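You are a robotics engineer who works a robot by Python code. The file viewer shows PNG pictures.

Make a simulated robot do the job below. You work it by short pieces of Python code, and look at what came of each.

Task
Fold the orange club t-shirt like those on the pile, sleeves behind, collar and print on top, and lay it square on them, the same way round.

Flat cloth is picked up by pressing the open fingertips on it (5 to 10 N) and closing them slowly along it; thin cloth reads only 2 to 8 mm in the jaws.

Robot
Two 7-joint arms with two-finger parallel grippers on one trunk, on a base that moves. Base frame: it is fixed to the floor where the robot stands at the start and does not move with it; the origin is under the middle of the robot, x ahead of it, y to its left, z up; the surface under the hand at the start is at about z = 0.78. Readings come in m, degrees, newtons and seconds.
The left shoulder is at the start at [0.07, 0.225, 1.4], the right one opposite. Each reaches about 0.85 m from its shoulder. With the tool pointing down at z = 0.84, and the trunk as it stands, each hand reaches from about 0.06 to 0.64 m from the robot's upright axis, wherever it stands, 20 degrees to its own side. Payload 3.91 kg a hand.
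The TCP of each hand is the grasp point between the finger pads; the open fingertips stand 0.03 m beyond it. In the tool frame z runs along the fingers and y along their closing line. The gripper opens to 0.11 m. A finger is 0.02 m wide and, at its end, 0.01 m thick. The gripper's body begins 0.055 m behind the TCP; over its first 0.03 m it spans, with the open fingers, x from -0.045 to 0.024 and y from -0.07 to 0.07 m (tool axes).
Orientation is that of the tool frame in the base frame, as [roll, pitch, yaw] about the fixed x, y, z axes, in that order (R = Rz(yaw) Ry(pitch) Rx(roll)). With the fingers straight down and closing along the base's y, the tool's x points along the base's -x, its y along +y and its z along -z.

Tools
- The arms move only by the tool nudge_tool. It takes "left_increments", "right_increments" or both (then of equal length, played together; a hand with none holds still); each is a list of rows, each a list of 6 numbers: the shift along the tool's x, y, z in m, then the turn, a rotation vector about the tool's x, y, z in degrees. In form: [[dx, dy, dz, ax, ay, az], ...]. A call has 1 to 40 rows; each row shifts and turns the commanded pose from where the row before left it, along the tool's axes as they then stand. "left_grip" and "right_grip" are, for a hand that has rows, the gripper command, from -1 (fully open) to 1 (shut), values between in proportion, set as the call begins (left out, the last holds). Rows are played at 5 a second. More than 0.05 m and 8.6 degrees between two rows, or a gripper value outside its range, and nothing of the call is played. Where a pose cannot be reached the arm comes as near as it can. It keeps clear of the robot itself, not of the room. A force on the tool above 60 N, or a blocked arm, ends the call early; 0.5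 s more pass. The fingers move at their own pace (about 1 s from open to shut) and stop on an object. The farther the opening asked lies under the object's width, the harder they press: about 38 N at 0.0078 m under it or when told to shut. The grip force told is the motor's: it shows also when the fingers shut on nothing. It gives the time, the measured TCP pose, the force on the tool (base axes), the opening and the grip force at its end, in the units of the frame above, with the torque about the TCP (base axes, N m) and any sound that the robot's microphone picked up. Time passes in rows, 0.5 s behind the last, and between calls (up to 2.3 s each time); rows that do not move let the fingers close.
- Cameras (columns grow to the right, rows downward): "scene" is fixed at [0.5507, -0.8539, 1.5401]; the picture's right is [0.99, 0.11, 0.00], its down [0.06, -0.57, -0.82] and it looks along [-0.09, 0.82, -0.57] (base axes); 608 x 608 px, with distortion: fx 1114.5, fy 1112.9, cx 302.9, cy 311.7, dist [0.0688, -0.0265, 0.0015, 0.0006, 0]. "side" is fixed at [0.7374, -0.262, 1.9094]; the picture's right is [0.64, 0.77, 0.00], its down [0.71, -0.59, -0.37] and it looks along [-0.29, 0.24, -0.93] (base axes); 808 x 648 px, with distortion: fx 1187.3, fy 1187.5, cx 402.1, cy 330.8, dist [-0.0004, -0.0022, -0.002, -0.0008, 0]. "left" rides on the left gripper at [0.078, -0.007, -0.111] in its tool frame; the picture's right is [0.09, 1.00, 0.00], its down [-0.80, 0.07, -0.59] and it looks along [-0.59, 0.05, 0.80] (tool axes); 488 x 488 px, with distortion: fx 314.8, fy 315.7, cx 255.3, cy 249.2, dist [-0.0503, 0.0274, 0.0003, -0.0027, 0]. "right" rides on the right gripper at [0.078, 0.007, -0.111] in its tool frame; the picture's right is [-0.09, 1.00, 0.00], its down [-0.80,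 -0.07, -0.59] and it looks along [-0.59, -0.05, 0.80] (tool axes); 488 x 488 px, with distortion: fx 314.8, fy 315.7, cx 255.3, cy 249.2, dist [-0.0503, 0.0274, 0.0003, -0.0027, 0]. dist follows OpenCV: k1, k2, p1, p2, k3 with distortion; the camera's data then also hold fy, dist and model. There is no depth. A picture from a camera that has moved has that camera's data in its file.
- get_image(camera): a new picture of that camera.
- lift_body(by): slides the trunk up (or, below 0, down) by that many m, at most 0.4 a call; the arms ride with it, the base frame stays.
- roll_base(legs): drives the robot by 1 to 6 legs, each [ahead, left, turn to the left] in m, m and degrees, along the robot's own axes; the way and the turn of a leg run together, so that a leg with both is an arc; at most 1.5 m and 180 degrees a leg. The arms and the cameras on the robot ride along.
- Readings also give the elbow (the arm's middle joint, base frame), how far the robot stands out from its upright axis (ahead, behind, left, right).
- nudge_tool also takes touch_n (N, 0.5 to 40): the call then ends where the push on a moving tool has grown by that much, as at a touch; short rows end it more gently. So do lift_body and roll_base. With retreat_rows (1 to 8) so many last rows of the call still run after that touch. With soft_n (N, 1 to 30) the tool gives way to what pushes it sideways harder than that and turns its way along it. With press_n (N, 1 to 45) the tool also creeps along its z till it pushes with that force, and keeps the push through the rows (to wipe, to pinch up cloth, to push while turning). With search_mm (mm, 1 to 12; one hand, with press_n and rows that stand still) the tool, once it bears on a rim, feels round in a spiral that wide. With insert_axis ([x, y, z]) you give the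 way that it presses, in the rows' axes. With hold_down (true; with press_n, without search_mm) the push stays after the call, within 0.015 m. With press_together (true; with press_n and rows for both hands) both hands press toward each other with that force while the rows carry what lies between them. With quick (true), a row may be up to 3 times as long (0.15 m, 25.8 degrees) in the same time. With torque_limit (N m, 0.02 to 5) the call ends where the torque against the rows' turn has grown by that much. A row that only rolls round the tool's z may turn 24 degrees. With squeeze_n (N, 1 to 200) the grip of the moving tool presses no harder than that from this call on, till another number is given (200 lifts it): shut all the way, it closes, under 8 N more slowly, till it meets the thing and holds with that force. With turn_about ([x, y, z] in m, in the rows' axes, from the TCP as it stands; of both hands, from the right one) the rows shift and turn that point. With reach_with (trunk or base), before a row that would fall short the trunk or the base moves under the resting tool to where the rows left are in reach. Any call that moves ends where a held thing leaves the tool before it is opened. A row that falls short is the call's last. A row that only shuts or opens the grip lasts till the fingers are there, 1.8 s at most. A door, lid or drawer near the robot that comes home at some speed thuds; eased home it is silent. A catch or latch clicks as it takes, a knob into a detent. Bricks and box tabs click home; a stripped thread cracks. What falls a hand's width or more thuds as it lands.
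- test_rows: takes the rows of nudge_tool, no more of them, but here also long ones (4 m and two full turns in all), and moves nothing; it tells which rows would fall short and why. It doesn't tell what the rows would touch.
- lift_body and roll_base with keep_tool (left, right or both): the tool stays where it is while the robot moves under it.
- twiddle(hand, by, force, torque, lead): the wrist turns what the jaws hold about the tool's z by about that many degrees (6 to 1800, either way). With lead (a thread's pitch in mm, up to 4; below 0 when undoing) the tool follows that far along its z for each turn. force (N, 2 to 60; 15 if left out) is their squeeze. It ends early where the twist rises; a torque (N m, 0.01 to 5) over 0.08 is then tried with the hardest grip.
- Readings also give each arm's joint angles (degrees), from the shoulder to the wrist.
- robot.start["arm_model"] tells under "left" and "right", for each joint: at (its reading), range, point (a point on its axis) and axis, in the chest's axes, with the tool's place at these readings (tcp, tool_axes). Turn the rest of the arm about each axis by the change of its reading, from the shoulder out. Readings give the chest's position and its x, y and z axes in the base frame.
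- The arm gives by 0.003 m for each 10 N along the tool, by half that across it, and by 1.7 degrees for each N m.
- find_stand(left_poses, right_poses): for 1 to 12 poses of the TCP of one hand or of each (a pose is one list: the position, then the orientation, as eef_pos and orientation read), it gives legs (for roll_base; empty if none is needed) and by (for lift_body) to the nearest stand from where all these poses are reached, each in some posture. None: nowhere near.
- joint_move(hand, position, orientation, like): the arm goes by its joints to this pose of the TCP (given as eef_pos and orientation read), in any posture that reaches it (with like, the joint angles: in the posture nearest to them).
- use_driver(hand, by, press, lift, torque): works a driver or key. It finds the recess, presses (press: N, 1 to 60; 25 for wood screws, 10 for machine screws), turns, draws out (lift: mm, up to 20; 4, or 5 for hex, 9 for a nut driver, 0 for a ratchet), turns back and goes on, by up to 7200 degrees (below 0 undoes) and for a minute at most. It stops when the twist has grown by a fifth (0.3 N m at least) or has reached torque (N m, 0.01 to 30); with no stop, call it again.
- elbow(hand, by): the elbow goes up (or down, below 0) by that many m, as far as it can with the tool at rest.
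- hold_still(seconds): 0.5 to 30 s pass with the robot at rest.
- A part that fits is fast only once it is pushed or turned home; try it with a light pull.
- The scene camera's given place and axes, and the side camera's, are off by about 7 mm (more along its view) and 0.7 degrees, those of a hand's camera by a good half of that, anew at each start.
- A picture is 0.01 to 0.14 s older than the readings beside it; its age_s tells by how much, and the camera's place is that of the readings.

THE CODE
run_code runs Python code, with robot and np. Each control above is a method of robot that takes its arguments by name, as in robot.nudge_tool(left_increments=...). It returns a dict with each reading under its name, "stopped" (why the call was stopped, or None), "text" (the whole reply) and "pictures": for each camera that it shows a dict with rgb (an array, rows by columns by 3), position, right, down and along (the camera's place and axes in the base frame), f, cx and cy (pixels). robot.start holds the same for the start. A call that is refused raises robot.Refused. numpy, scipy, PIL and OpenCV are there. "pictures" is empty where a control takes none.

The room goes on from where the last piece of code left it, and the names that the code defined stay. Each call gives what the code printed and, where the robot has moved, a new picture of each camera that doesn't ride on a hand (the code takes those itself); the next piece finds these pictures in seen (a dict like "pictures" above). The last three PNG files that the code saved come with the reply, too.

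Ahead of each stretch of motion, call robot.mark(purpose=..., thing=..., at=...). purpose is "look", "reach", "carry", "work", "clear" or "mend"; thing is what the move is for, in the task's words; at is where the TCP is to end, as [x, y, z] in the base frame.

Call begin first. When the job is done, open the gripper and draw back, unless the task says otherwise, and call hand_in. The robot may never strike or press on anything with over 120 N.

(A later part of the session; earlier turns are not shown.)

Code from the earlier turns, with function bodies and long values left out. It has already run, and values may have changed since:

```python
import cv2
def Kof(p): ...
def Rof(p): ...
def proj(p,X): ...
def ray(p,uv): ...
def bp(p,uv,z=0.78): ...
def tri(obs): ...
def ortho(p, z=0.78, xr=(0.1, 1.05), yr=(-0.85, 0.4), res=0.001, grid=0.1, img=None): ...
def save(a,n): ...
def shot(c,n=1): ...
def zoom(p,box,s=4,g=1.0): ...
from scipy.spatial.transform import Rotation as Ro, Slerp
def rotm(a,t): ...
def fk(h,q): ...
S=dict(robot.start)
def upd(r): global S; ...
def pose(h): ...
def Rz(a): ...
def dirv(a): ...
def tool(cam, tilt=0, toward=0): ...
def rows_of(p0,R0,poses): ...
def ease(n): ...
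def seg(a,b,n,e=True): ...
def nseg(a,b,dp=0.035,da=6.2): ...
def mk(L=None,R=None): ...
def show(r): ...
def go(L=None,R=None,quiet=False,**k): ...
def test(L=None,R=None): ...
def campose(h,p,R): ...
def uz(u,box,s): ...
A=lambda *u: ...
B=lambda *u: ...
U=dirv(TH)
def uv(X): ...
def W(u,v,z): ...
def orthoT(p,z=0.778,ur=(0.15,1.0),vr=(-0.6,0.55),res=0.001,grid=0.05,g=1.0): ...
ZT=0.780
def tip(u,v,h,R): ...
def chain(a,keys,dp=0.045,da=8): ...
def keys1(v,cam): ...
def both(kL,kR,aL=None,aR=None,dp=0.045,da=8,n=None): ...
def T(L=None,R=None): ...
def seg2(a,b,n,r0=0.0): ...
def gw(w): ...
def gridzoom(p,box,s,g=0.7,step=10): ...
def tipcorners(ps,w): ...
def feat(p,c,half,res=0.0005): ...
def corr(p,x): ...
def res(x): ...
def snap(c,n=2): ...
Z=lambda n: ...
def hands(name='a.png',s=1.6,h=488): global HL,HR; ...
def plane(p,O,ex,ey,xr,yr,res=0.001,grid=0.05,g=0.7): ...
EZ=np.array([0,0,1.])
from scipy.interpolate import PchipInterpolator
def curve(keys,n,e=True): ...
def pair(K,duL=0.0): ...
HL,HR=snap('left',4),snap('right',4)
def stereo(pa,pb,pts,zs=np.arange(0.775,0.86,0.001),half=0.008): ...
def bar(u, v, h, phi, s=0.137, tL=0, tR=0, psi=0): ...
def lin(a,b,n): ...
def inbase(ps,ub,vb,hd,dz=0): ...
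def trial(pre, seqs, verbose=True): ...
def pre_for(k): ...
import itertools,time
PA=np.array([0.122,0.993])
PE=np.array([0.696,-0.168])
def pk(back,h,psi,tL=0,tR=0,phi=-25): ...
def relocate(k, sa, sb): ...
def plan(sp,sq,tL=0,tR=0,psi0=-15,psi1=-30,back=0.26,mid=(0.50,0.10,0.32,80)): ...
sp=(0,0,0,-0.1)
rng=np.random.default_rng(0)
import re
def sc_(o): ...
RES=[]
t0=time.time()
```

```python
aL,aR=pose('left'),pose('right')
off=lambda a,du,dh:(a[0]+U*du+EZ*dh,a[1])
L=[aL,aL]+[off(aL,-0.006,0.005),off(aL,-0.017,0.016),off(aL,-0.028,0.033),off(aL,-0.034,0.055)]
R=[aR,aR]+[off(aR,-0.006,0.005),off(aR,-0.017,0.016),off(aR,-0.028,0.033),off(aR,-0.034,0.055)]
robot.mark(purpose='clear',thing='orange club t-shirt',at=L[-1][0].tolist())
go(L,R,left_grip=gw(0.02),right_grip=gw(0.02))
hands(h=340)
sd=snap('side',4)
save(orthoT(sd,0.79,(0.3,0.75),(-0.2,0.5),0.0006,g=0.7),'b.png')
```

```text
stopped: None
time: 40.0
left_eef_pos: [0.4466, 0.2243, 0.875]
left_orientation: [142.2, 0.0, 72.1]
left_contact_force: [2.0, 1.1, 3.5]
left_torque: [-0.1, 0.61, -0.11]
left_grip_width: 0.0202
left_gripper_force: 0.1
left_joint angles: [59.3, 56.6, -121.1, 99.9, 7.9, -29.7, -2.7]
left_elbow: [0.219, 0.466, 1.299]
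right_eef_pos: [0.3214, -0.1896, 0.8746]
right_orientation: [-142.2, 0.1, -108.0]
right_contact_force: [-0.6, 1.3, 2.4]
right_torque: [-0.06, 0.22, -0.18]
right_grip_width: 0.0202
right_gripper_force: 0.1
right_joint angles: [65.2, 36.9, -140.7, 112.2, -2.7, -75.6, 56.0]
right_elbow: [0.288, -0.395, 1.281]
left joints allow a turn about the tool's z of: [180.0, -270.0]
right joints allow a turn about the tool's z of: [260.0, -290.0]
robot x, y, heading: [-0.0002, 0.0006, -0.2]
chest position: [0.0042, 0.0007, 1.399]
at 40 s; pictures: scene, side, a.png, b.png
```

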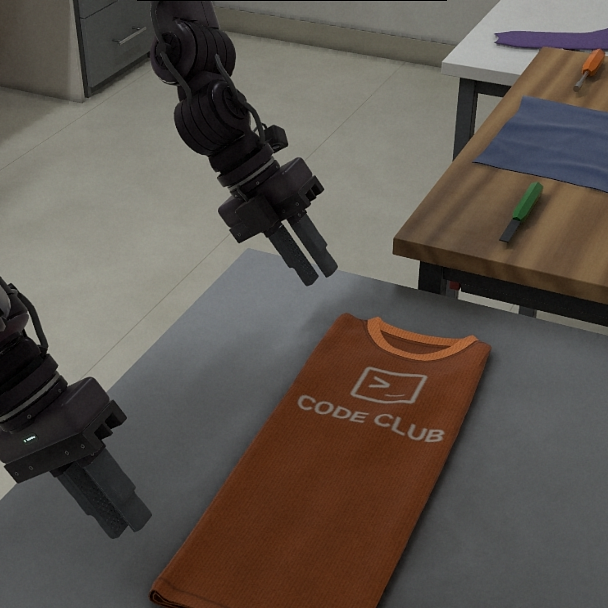

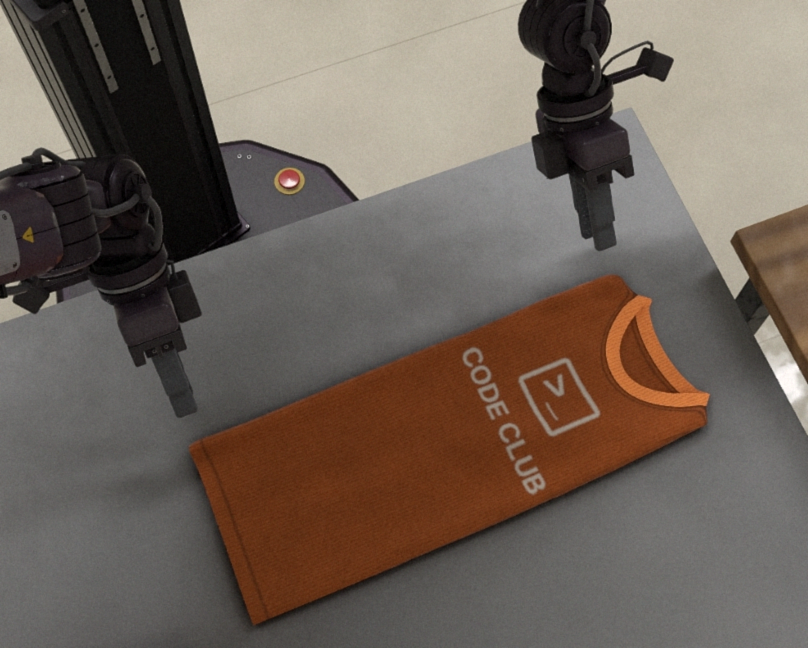

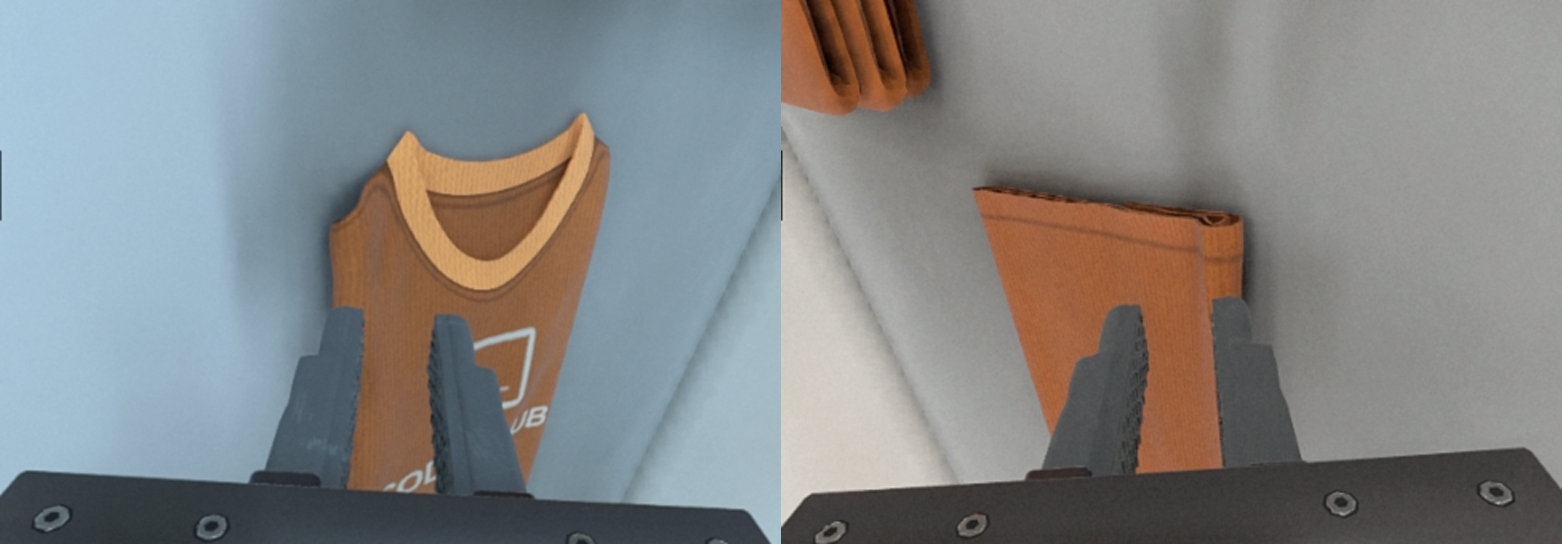

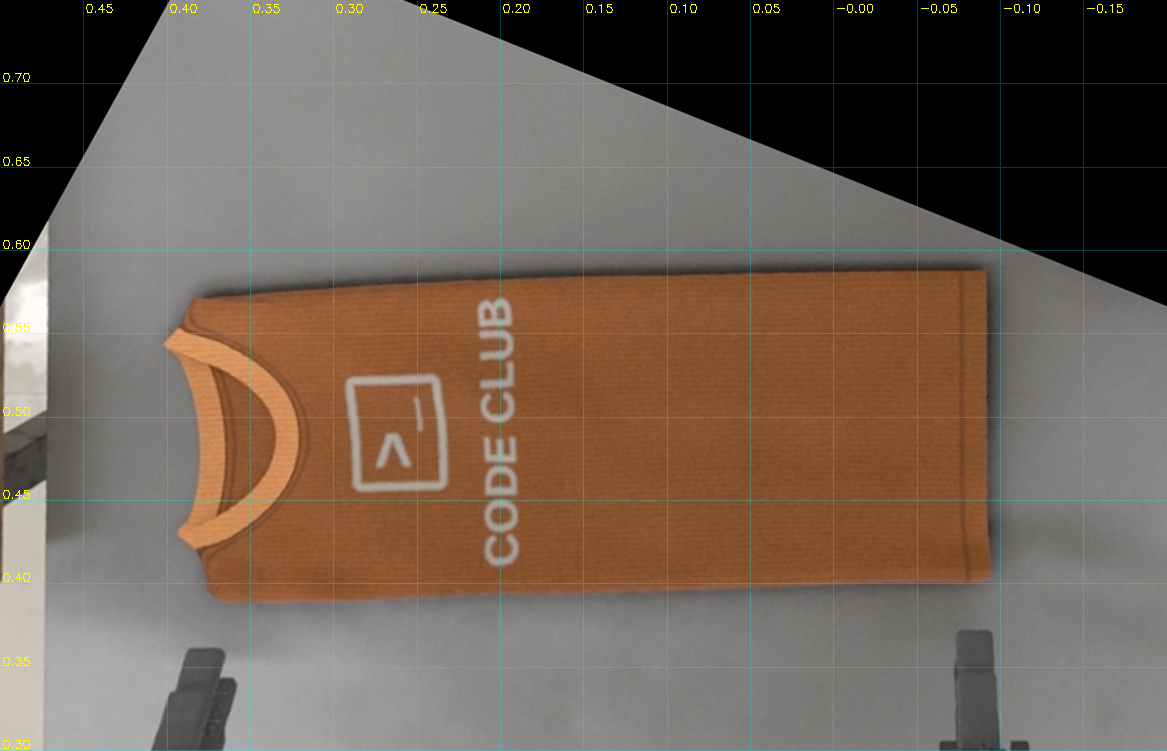

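```python
SB=0.146
bL,bR=bar(0.490,0.146,0.145,163.5,SB)
def seg3(a,b,n,r1=0.85):
    ts=ease(n);rv=Ro.from_matrix(a[1].T@b[1]).as_rotvec()
    return [(a[0]+(b[0]-a[0])*t,a[1]@Ro.from_rotvec(rv*min(1,t/r1)).as_matrix()) for t in ts]
L,R=seg3(pose('left'),bL,18,0.92),seg3(pose('right'),bR,18,0.92)
print(np.abs(np.linalg.norm(np.array(mk(L,R)['left_increments'])[:,3:],axis=1)).max())
r=T(L,R)
```

```text
7.527875383092234
    every row is in reach
at 40 s; pictures: scene, side
```

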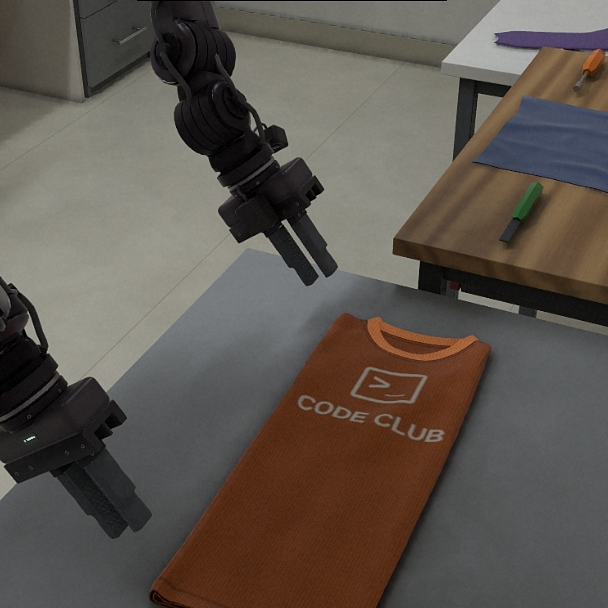

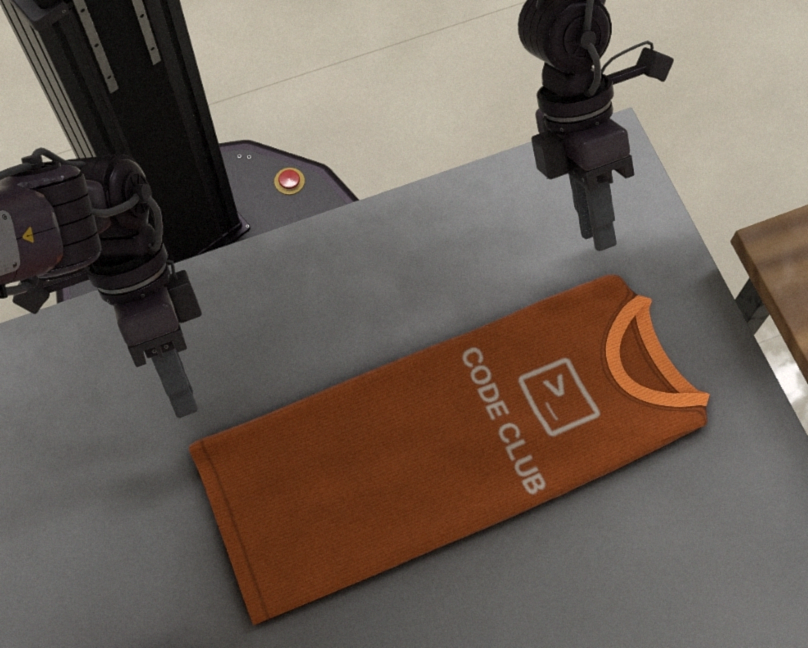

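```python
robot.mark(purpose='reach',thing='orange club t-shirt, both edges at mid-length',at=bar(0.490,0.146,0.01,163.5,SB)[0][0].tolist())
go(L,R,left_grip=gw(0.065),right_grip=gw(0.065),quiet=True);print(S['stopped'],S['left_eef_pos'],S['right_eef_pos'])
r=upd(robot.lift_body(by=-0.10));show(r)
hands(h=340)
save(np.hstack([orthoT(HL,0.79,(0.3,0.7),(-0.02,0.3),0.0005),orthoT(HR,0.79,(0.3,0.7),(-0.02,0.3),0.0005)]),'b.png')
```

```text
None [0.4409, 0.008, 0.9551] [0.5818, -0.0335, 0.9558]
stopped: None
time: 46.3
left_eef_pos: [0.44, 0.0078, 0.8558]
left_orientation: [-180.0, 0.1, 163.5]
left_contact_force: [-0.2, 2.2, 0.3]
left_torque: [-0.38, 0.16, 0.02]
left_grip_width: 0.0655
left_gripper_force: 0.1
left_joint angles: [61.1, 13.0, -84.5, 78.0, -81.9, -27.5, 135.1]
left_elbow: [0.331, 0.273, 1.158]
right_eef_pos: [0.5815, -0.0336, 0.8564]
right_orientation: [179.8, -0.2, -16.4]
right_contact_force: [2.2, 1.4, 0.7]
right_torque: [-0.16, 0.53, -0.05]
right_grip_width: 0.0648
right_gripper_force: 0.0
right_joint angles: [83.3, -4.7, -126.8, 44.4, -58.4, 19.3, -16.7]
right_elbow: [0.364, -0.184, 1.254]
robot x, y, heading: [-0.0002, 0.0006, -0.2]
chest position: [0.0061, 0.0002, 1.3001]
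at 46 s; pictures: scene, side, a.png, b.png
```

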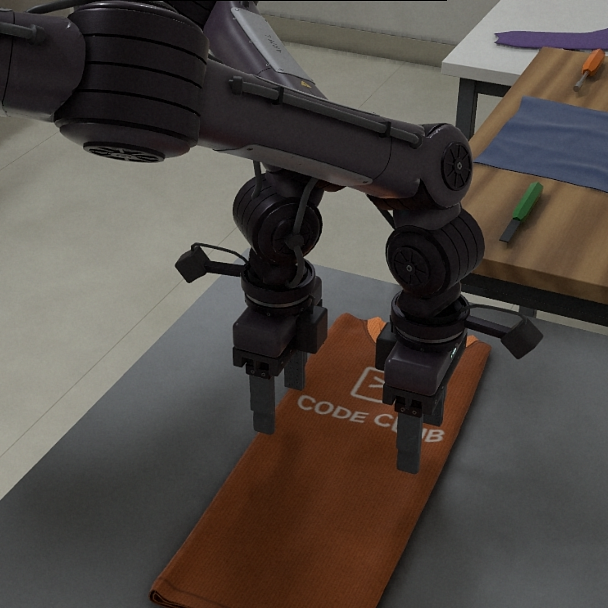

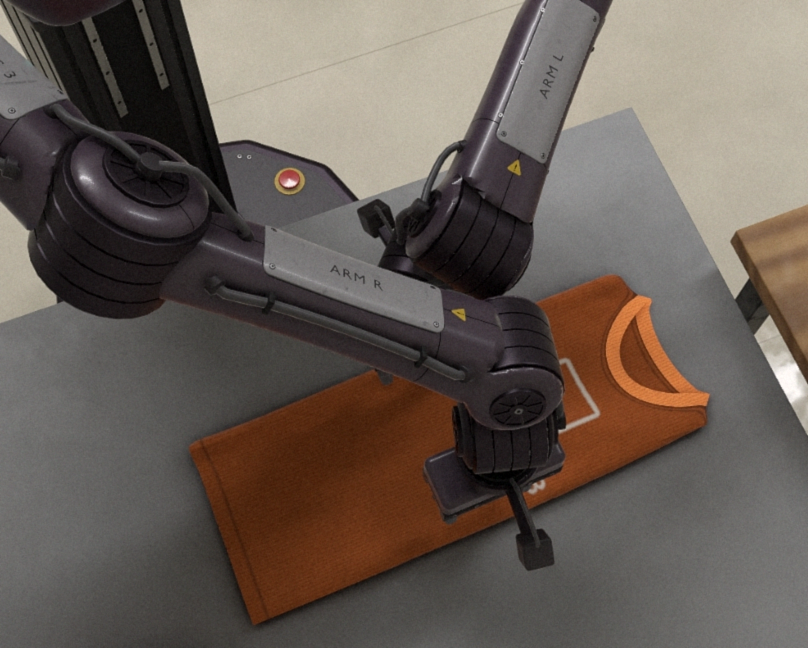

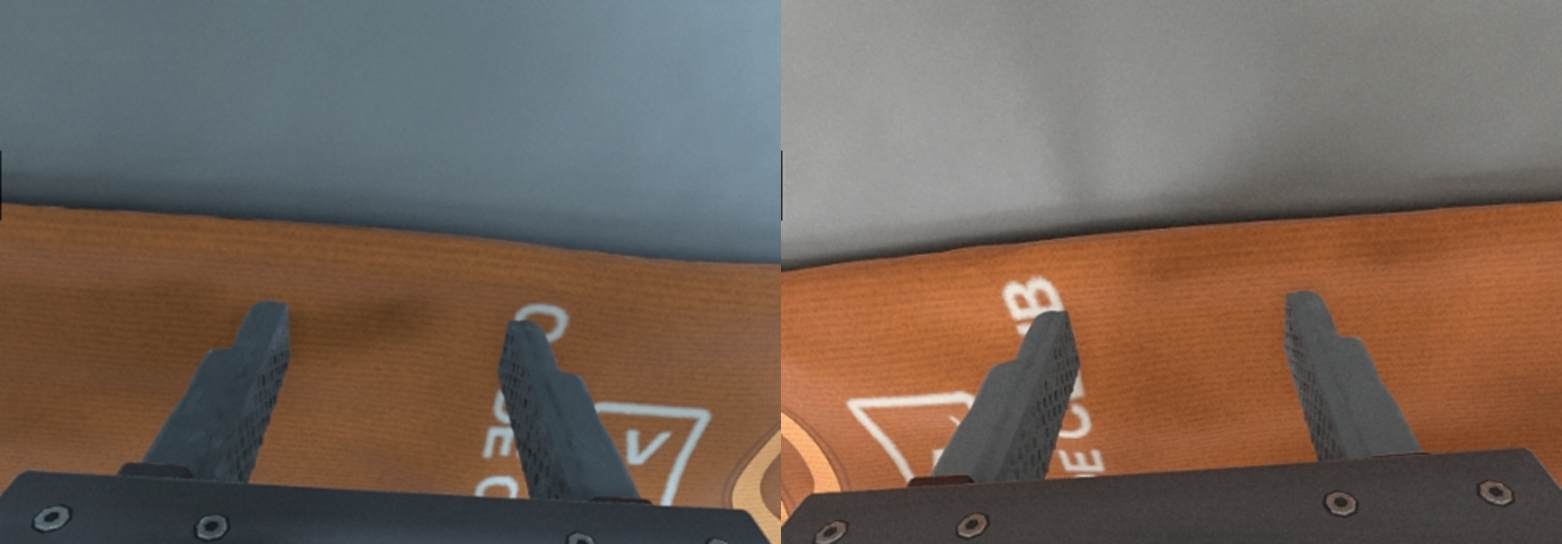

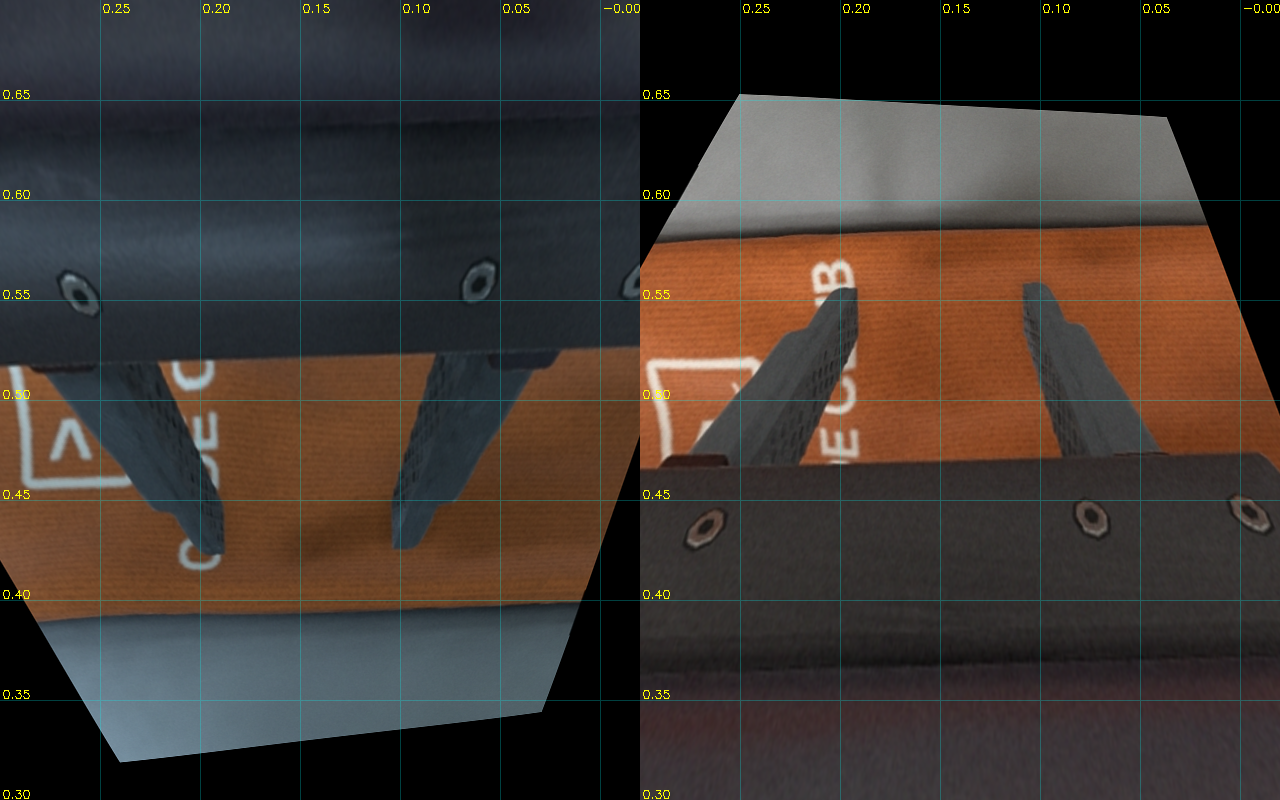

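```python
bL,bR=bar(0.490,0.146,0.011,163.5,SB)
go(seg(pose('left'),bL,3),seg(pose('right'),bR,3),quiet=True)
print(S['stopped'],S['left_contact_force'],S['right_contact_force'],S['left_eef_pos'],S['right_eef_pos'])
r=upd(robot.nudge_tool(left_increments=Z(6),right_increments=Z(6),press_n=8))
print(S['stopped'],S['left_contact_force'],S['right_contact_force'],S['left_eef_pos'],S['right_eef_pos'])
if min(S['left_contact_force'][2],S['right_contact_force'][2])>5.5:
    r=upd(robot.nudge_tool(left_increments=Z(4),right_increments=Z(4),press_n=8,left_grip=1,right_grip=1,squeeze_n=7.5));show(r)
hands(h=340)
save(np.hstack([zoom(HL,(175,90,325,270),5,0.7),zoom(HR,(175,90,325,270),5,0.7)]),'b.png')
```

```text
None [0.6, 2.7, 1.8] [0.7, 0.9, 2.3] [0.4418, 0.0085, 0.8208] [0.5815, -0.0325, 0.8204]
None [0.7, 1.4, 6.8] [0.9, 0.8, 7.3] [0.4417, 0.0082, 0.8146] [0.5822, -0.033, 0.8143]
stopped: None
time: 54.5
left_eef_pos: [0.442, 0.0078, 0.8146]
left_orientation: [-179.8, 0.4, 163.4]
left_contact_force: [-2.2, 1.6, 8.4]
left_mean force: [-1.64, 1.79, 8.65]
left_torque: [-0.29, -0.15, 0.17]
left_grip_width: 0.0123
left_gripper_force: 6.0
left_joint angles: [62.7, 11.4, -93.9, 73.1, -72.0, -23.0, 132.2]
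left_elbow: [0.334, 0.265, 1.162]
right_eef_pos: [0.5818, -0.0325, 0.8153]
right_orientation: [-179.9, -0.2, -16.5]
right_contact_force: [-0.4, 2.0, 7.8]
right_mean force: [-0.4, 1.89, 7.81]
right_torque: [-0.29, 0.11, -0.02]
right_grip_width: 0.0113
right_gripper_force: 5.2
right_joint angles: [75.7, -9.3, -128.3, 31.8, -56.8, 20.5, -21.1]
right_elbow: [0.351, -0.161, 1.215]
left joints allow a turn about the tool's z of: [330.0, -50.0]
right joints allow a turn about the tool's z of: [230.0, -20.0]
robot x, y, heading: [-0.0002, 0.0006, -0.2]
chest position: [0.0049, 0.0003, 1.2998]
at 55 s; pictures: scene, side, a.png, b.png
```

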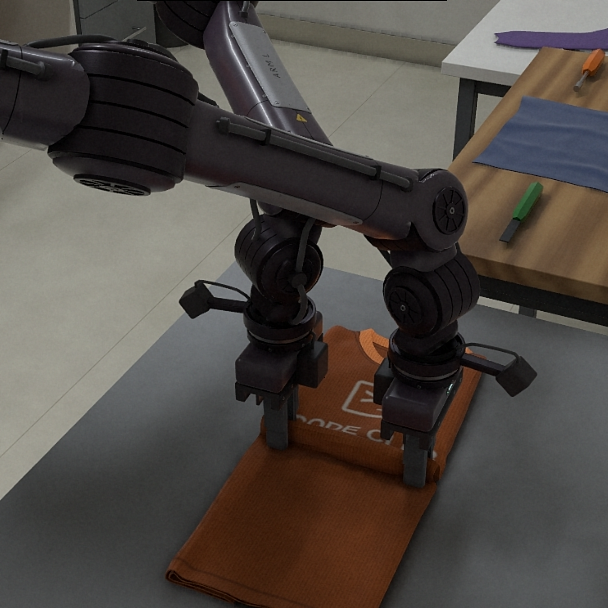

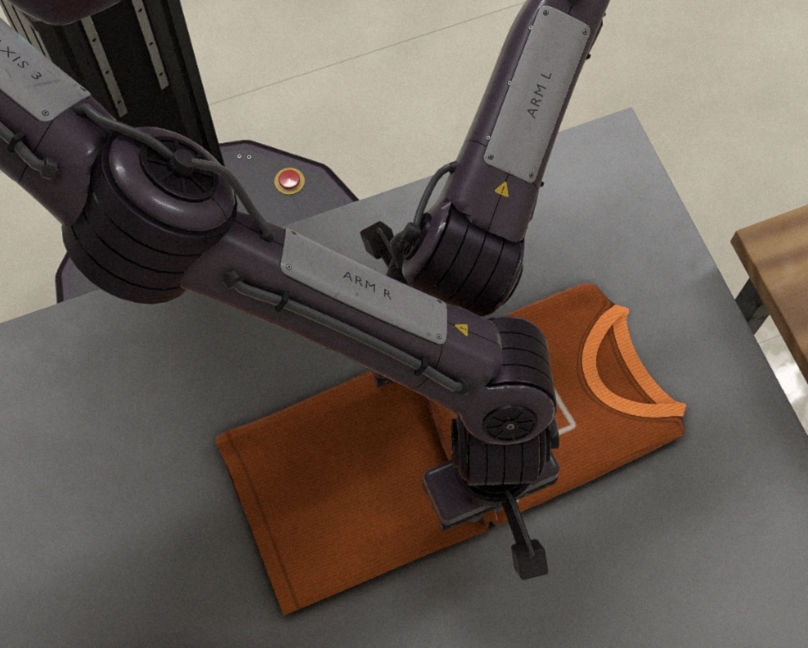

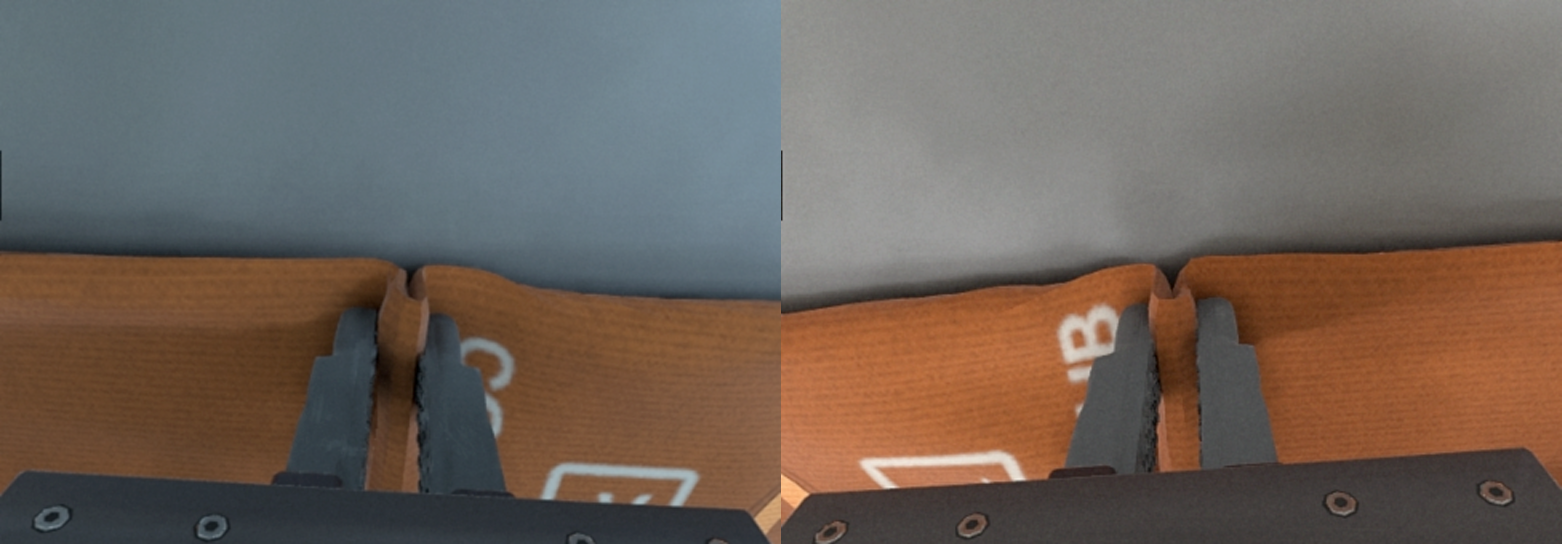

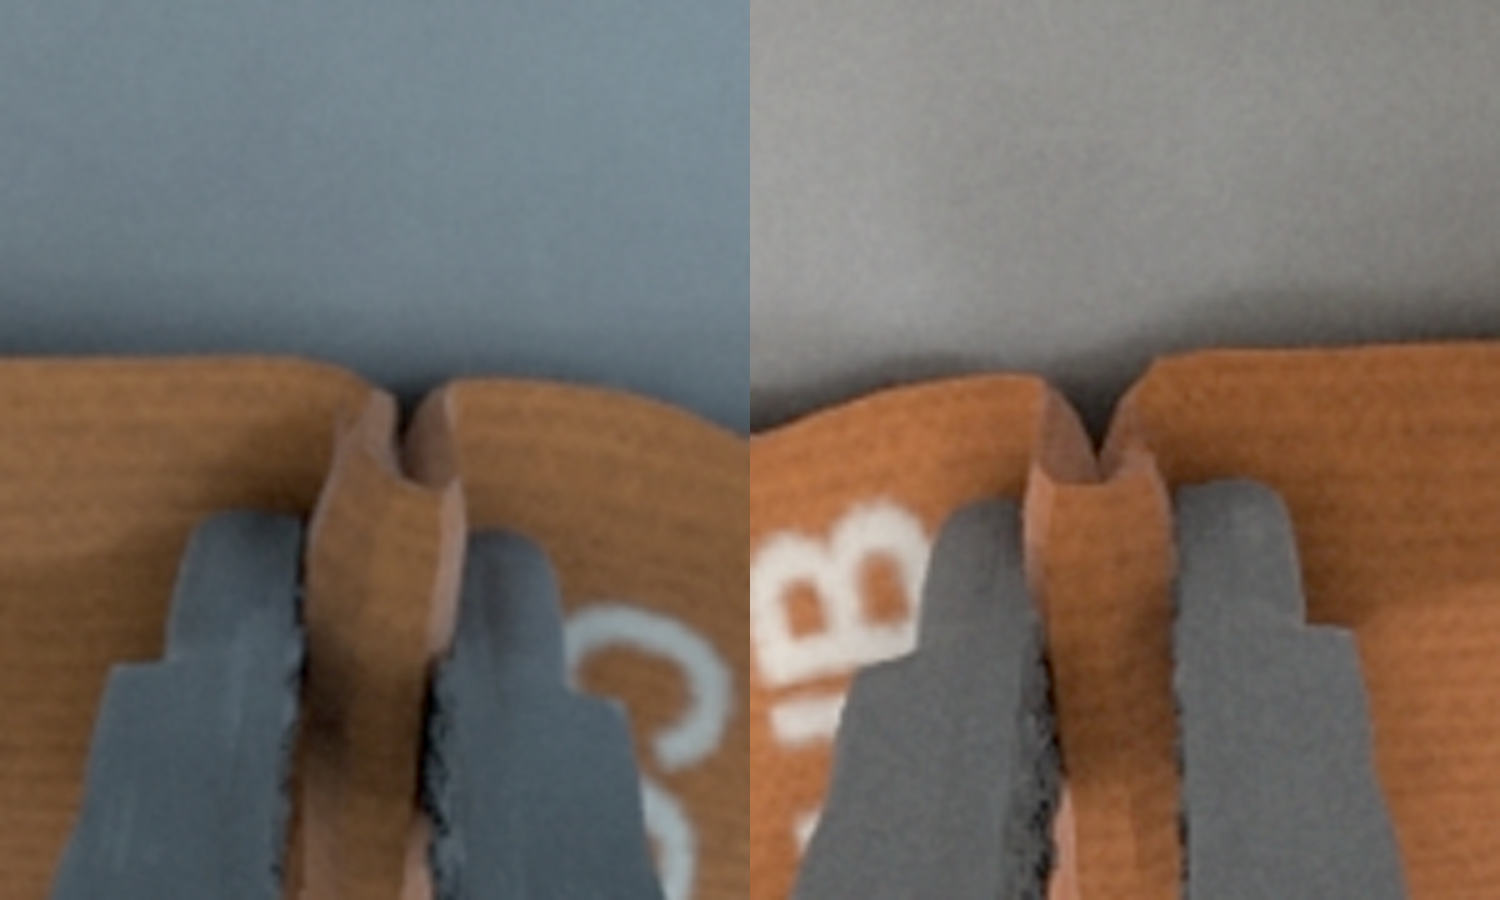

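```python
def pk(back,h,psi,tL=0,tR=0,phi=-25): c=PE-back*PA;return (c[0],c[1],h,phi,SB-0.01*np.sin(np.radians(tL+tR)),tL,tR,psi)
sp=(0,0,0,0)
K1=(0.490,0.146,0.004,163.5,SB,0,0,0);K2=(0.485,0.14,0.25,156,SB,0,0,0);K3=(0.49,0.10,0.32,80,SB,0,0,0)
def plan2(sq,tL,tR,tR1,psi0,psi1,back=0.26):
    k4=relocate(K3,sp,sq);k5=pk(back,0.295,psi0,tL,tR);k6=pk(0,0.072,psi1,tL/2,tR1);k7=pk(-0.05,0.10,psi1+14,tL/2,tR1)
    b=bar(*lin(K1,K2,4)[0])
    return trial(([b[0]],[b[1]]),[('lift',sp,lin(K1,K2,4)[1:]),('turn1',sp,lin(K2,K3,7)),('turn2',sq,lin(k4,k5,10)),('lay',sq,lin(k5,k6,8)),('off',sq,lin(k6,k7,2))])
RES=[];t0=time.time()
while time.time()-t0<110:
    sq=(round(rng.uniform(0.11,0.17),2),round(rng.uniform(-0.08,0.08),2),round(rng.uniform(-46,-26)),0)
    tL=round(rng.uniform(-6,0));tR=round(rng.uniform(10,18));tR1=round(rng.uniform(6,16));psi0=round(rng.uniform(-58,-44));psi1=round(rng.uniform(-42,-32))
    o=plan2(sq,tL,tR,tR1,psi0,psi1);RES.append((sq,tL,tR,tR1,psi0,psi1,o))
for r_ in sorted(RES,key=lambda r:sc_(r[-1]))[:30]: print([float(x) for x in r_[0]],r_[1:6],r_[6].replace('the arm would meet','').replace('short by',''))
print(len(RES))
```

```text
[0.15, -0.02, -34.0, 0.0] (-5, 18, 13, -53, -33)  right: 29..29(1) lay row 29:  the robot's body   0.031 m and 2.0 degrees
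[0.17, 0.03, -34.0, 0.0] (-3, 14, 9, -54, -37)  left: 21..21(1) turn2 row 21:  the robot's body   0.013 m and 3.0 degrees
[0.17, 0.02, -34.0, 0.0] (0, 13, 13, -56, -34)  left: 21..21(1) turn2 row 21: the arm is stretched   0.008 m and 2.0 degrees
[0.16, 0.08, -44.0, 0.0] (-2, 17, 15, -46, -39)  left: 21..22(2) turn2 row 21:  the robot's body   0.028 m and 7.0 degrees right: 29..29(1) lay row 29:  the robot's body   0.019 m and 0.0 degrees
[0.16, 0.01, -42.0, 0.0] (0, 12, 13, -48, -33)  right: 28..30(3) lay row 28:  the robot's body   0.029 m and 1.0 degrees
[0.16, -0.02, -34.0, 0.0] (0, 16, 8, -50, -33)  right: 28..30(3) lay row 28:  the robot's body   0.02 m and 1.0 degrees
[0.16, -0.03, -34.0, 0.0] (0, 10, 11, -55, -35)  right: 27..30(4) lay row 27:  the robot's body   0.025 m and 1.0 degrees
[0.16, -0.04, -29.0, 0.0] (-5, 14, 7, -54, -38)  right: 27..30(4) lay row 27:  the robot's body   0.007 m and 0.0 degrees
[0.17, 0.05, -36.0, 0.0] (-5, 12, 6, -50, -38)  left: 21..22(2) turn2 row 21:  the robot's body   0.026 m and 6.0 degrees right: 22..29(2) lay row 22:  the other arm   0.018 m and 1.0 degrees
[0.16, 0.07, -45.0, 0.0] (-1, 13, 13, -45, -39)  left: 21..21(1) turn2 row 21: the arm is stretched   0.016 m and 4.0 degrees right: 28..30(3) lay row 28:  the robot's body   0.005 m and 0.0 degrees
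[0.15, 0.07, -39.0, 0.0] (-3, 12, 14, -55, -38)  left: 21..22(2) turn2 row 21: the arm is stretched   0.03 m and 7.0 degrees right: 22..23(2) lay row 22:  the other arm   0.024 m and 1.0 degrees
[0.14, 0.07, -44.0, 0.0] (-4, 14, 13, -53, -40)  left: 21..21(1) turn2 row 21: the arm is stretched   0.012 m and 3.0 degrees right: 28..30(3) lay row 28:  the robot's body   0.032 m and 1.0 degrees
[0.12, 0.07, -44.0, 0.0] (-5, 17, 14, -52, -32)  left: 21..22(2) turn2 row 21: the arm is stretched   0.023 m and 5.0 degrees right: 22..29(2) lay row 22:  the other arm   0.008 m and 0.0 degrees
[0.16, 0.03, -39.0, 0.0] (-5, 16, 11, -48, -42)  right: 28..31(4) lay row 28:  the robot's body   0.045 m and 1.0 degrees
[0.15, 0.02, -44.0, 0.0] (-2, 16, 11, -49, -35)  right: 27..31(5) lay row 27:  the robot's body   0.021 m and 1.0 degrees
[0.14, -0.01, -34.0, 0.0] (-2, 17, 12, -45, -38)  left: 21..21(1) turn2 row 21:  the robot's body   0.018 m and 5.0 degrees right: 28..31(4) lay row 28:  the robot's body   0.025 m and 1.0 degrees
[0.15, 0.03, -32.0, 0.0] (-3, 14, 16, -50, -38)  left: 20..23(4) turn2 row 20:  the robot's body   0.015 m and 4.0 degrees right: 23..23(1) lay row 23:  the other arm   0.029 m and 1.0 degrees
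[0.16, 0.05, -37.0, 0.0] (-2, 14, 7, -58, -39)  left: 21..22(2) turn2 row 21: the arm is stretched   0.015 m and 4.0 degrees right: 22..29(3) lay row 22:  the other arm   0.014 m and 1.0 degrees
[0.13, 0.01, -42.0, 0.0] (-3, 12, 13, -55, -33)  right: 27..31(5) lay row 27:  the robot's body   0.041 m and 3.0 degrees
[0.14, 0.02, -43.0, 0.0] (-4, 14, 11, -47, -37)  right: 27..31(5) lay row 27:  the robot's body   0.029 m and 1.0 degrees
[0.13, -0.01, -35.0, 0.0] (-4, 12, 7, -46, -32)  left: 21..21(1) turn2 row 21: joint 2 at its end    0.007 m and 2.0 degrees right: 28..31(4) lay row 28:  the robot's body   0.028 m and 1.0 degrees
[0.12, 0.02, -42.0, 0.0] (-3, 16, 11, -53, -33)  right: 27..31(5) lay row 27:  the robot's body   0.019 m and 1.0 degrees
[0.14, -0.01, -41.0, 0.0] (-2, 17, 11, -45, -35)  right: 27..31(5) lay row 27:  the robot's body   0.032 m and 1.0 degrees
[0.15, 0.01, -38.0, 0.0] (-4, 10, 16, -57, -42)  right: 26..31(6) lay row 26:  the robot's body   0.027 m and 1.0 degrees
[0.12, -0.06, -30.0, 0.0] (-5, 13, 6, -45, -39)  right: 26..31(6) lay row 26:  the robot's body   0.012 m and 0.0 degrees
[0.14, 0.03, -39.0, 0.0] (-5, 16, 6, -47, -42)  left: 21..21(1) turn2 row 21:  the robot's body   0.013 m and 3.0 degrees right: 27..31(5) lay row 27:  the robot's body   0.024 m and 1.0 degrees
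[0.12, -0.07, -33.0, 0.0] (-3, 13, 13, -45, -38)  right: 26..31(6) lay row 26:  the robot's body   0.032 m and 1.0 degrees
[0.16, -0.03, -35.0, 0.0] (-6, 14, 6, -55, -38)  right: 26..31(6) lay row 26:  the robot's body   0.037 m and 2.0 degrees
[0.14, -0.08, -27.0, 0.0] (-5, 11, 12, -49, -39)  right: 26..31(6) lay row 26:  the robot's body   0.007 m and 0.0 degrees
[0.16, -0.04, -36.0, 0.0] (-5, 12, 12, -50, -38)  right: 26..31(6) lay row 26:  the robot's body   0.029 m and 1.0 degrees
124
at 55 s; pictures: scene, side
```

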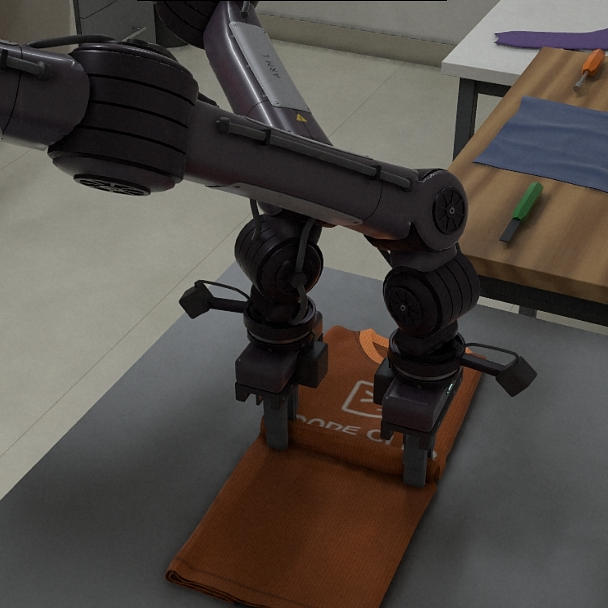

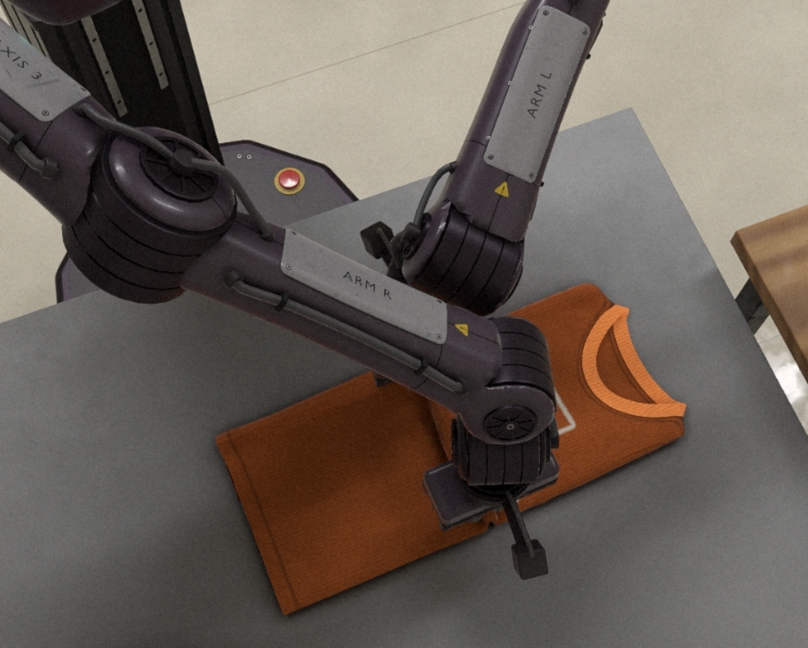

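```python
def spline(keys,n,wts=None,blend=0.7):
    K=np.array(keys,float)
    if wts is None: wts=np.maximum(np.linalg.norm(np.diff(K[:,:3],axis=0),axis=1)/0.03,np.hypot(np.diff(K[:,3]),np.diff(K[:,7]))/5)
    d=np.r_[0,np.cumsum(wts)];d/=d[-1];t=np.arange(1,n+1)/n
    ts=(1-blend)*t+blend*(0.5-0.5*np.cos(np.pi*t))
    return [tuple(k) for k in PchipInterpolator(d,K,axis=0)(ts)]
def LR(ks): ps=[bar(*k) for k in ks];return [p[0] for p in ps],[p[1] for p in ps]
def mx(L,R):
    m=mk(L,R);a=np.vstack([m['left_increments'],m['right_increments']]);return np.linalg.norm(a[:,:3],axis=1).max().round(4),np.linalg.norm(a[:,3:],axis=1).max().round(2)
K1=(0.490,0.146,0.005,163.5,SB,0,0,0)
ks=spline([K1,(0.49,0.146,0.12,163.5,SB+0.001,0,0,0),(0.487,0.143,0.235,160,SB+0.001,0,0,0),(0.485,0.13,0.295,135,SB+0.001,0,0,0),(0.49,0.10,0.32,80,SB+0.001,0,0,0)],30,wts=[4.5,4.5,5,10])
L,R=LR(ks);print(mx(L,R))
r=T(L,R)
if 'every row' in r['text']:
    robot.mark(purpose='carry',thing='orange club t-shirt: lift at mid-length and turn it the way of the pile',at=L[-1][0].tolist())
    r=upd(robot.nudge_tool(left_increments=Z(2),right_increments=Z(2),left_grip=1,right_grip=1,squeeze_n=25))
    print(S['left_grip_width'],S['right_grip_width'],S['left_gripper_force'],S['right_gripper_force'])
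    go(L,R)
    hands(h=340)
```

```text
(np.float64(0.0279), np.float64(6.91))
    every row is in reach
0.0076 0.0069 21.8 26.1
stopped: None
time: 62.8
left_eef_pos: [0.5074, 0.0153, 1.1266]
left_orientation: [-179.8, -0.4, 80.0]
left_contact_force: [-0.7, 0.7, 0.6]
left_torque: [-0.13, 0.08, 0.25]
left_grip_width: 0.0069
left_gripper_force: 30.3
left_joint angles: [126.5, 5.7, -123.2, 87.1, -63.5, 37.3, 69.4]
left_elbow: [0.318, 0.238, 1.469]
right_eef_pos: [0.4854, -0.1273, 1.1276]
right_orientation: [179.8, 0.1, -100.2]
right_contact_force: [0.6, 2.3, -0.2]
right_torque: [-0.19, 0.22, 0.13]
right_grip_width: 0.0064
right_gripper_force: 24.4
right_joint angles: [126.5, 27.6, -120.6, 101.6, -71.6, 28.8, 80.3]
right_elbow: [0.296, -0.349, 1.454]
left joints allow a turn about the tool's z of: [260.0, -110.0]
right joints allow a turn about the tool's z of: [90.0, -260.0]
robot x, y, heading: [-0.0002, 0.0006, -0.2]
chest position: [0.006, -0.0006, 1.2993]
at 63 s; pictures: scene, side, a.png
```

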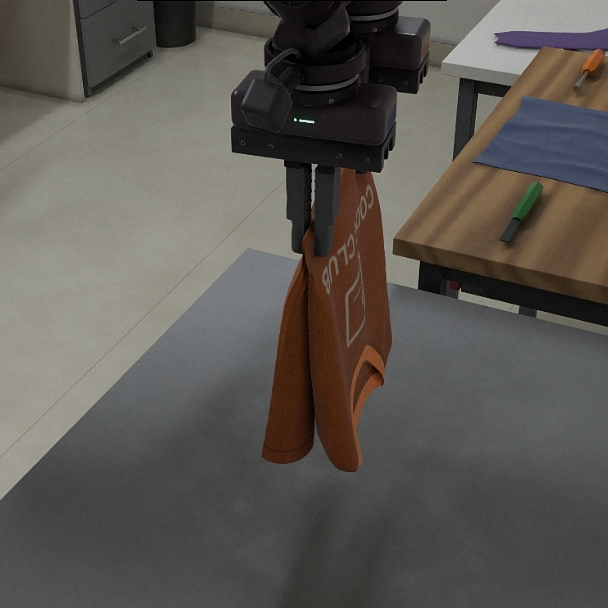

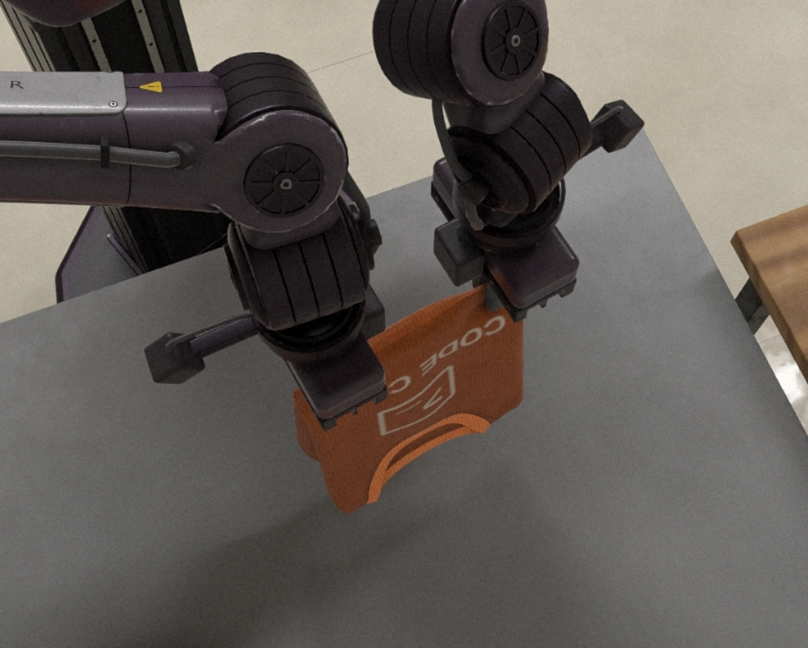

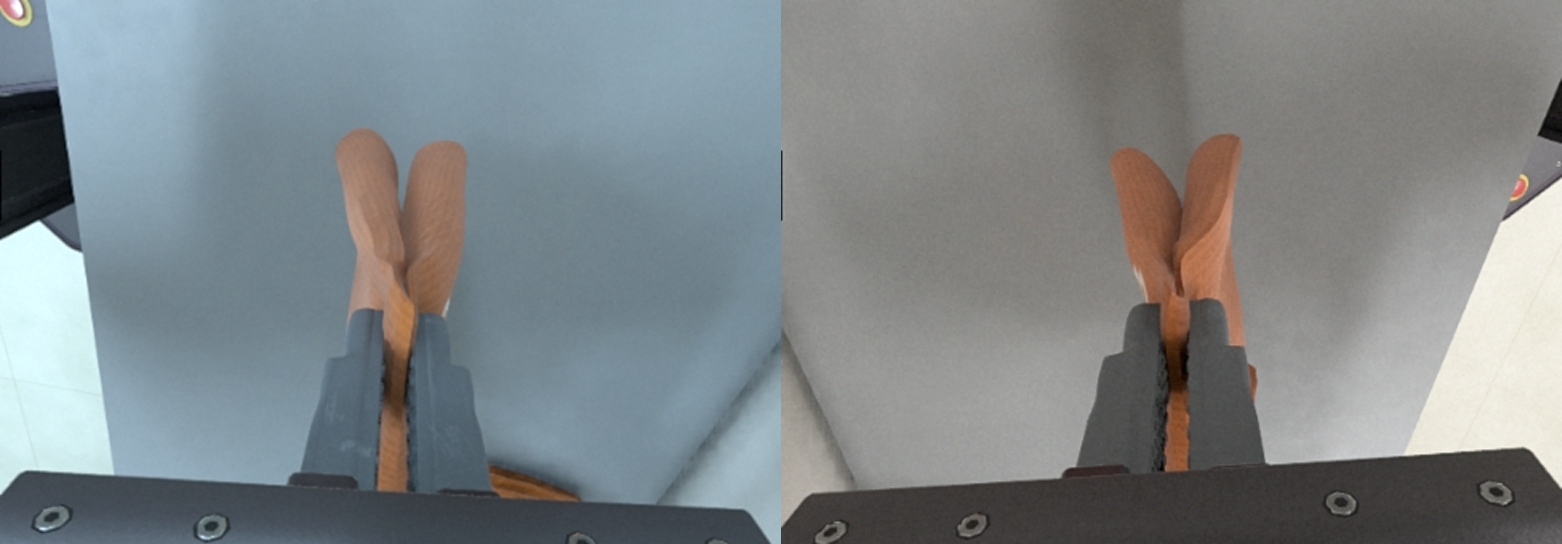

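```python
sc=snap('scene',4);sd=snap('side',4)
save(np.hstack([gridzoom(sc,(240,150,410,490),3.2,0.6,20),cv2.resize(gridzoom(sd,(280,250,540,530),3.2,0.6,20),None,fx=1088/896,fy=1088/896)]),'a.png')
c0=W(0.49,0.10,0);ex=dirv(80);ey=dirv(-10)
for n,a_,b_ in [('neck near-R',(357,447),(376,501)),('neck far-L',(383,383),(487,432)),('shoulder R',(352,471),(345,512)),('hem R',(275,463),(305,457))]:
    X,e=tri([(sc,a_),(sd,b_)]);print(n,'along bar',((X-c0)@ex).round(3),'fwd',((X-c0)@ey).round(3),'below tips',(ZT+0.318-X[2]).round(3),e)
```

```text
neck near-R along bar -0.058 fwd 0.043 below tips 0.206 [array([4.8, 1.7]), array([-2.5, -4.4])]
neck far-L along bar 0.062 fwd 0.037 below tips 0.226 [array([1. , 0.3]), array([-0.6, -1. ])]
shoulder R along bar -0.086 fwd 0.042 below tips 0.208 [array([0.5, 0.2]), array([-0.3, -0.5])]
hem R along bar -0.093 fwd -0.022 below tips 0.211 [array([3.3, 1.2]), array([-1.8, -2.9])]
at 64 s; pictures: a.png
```

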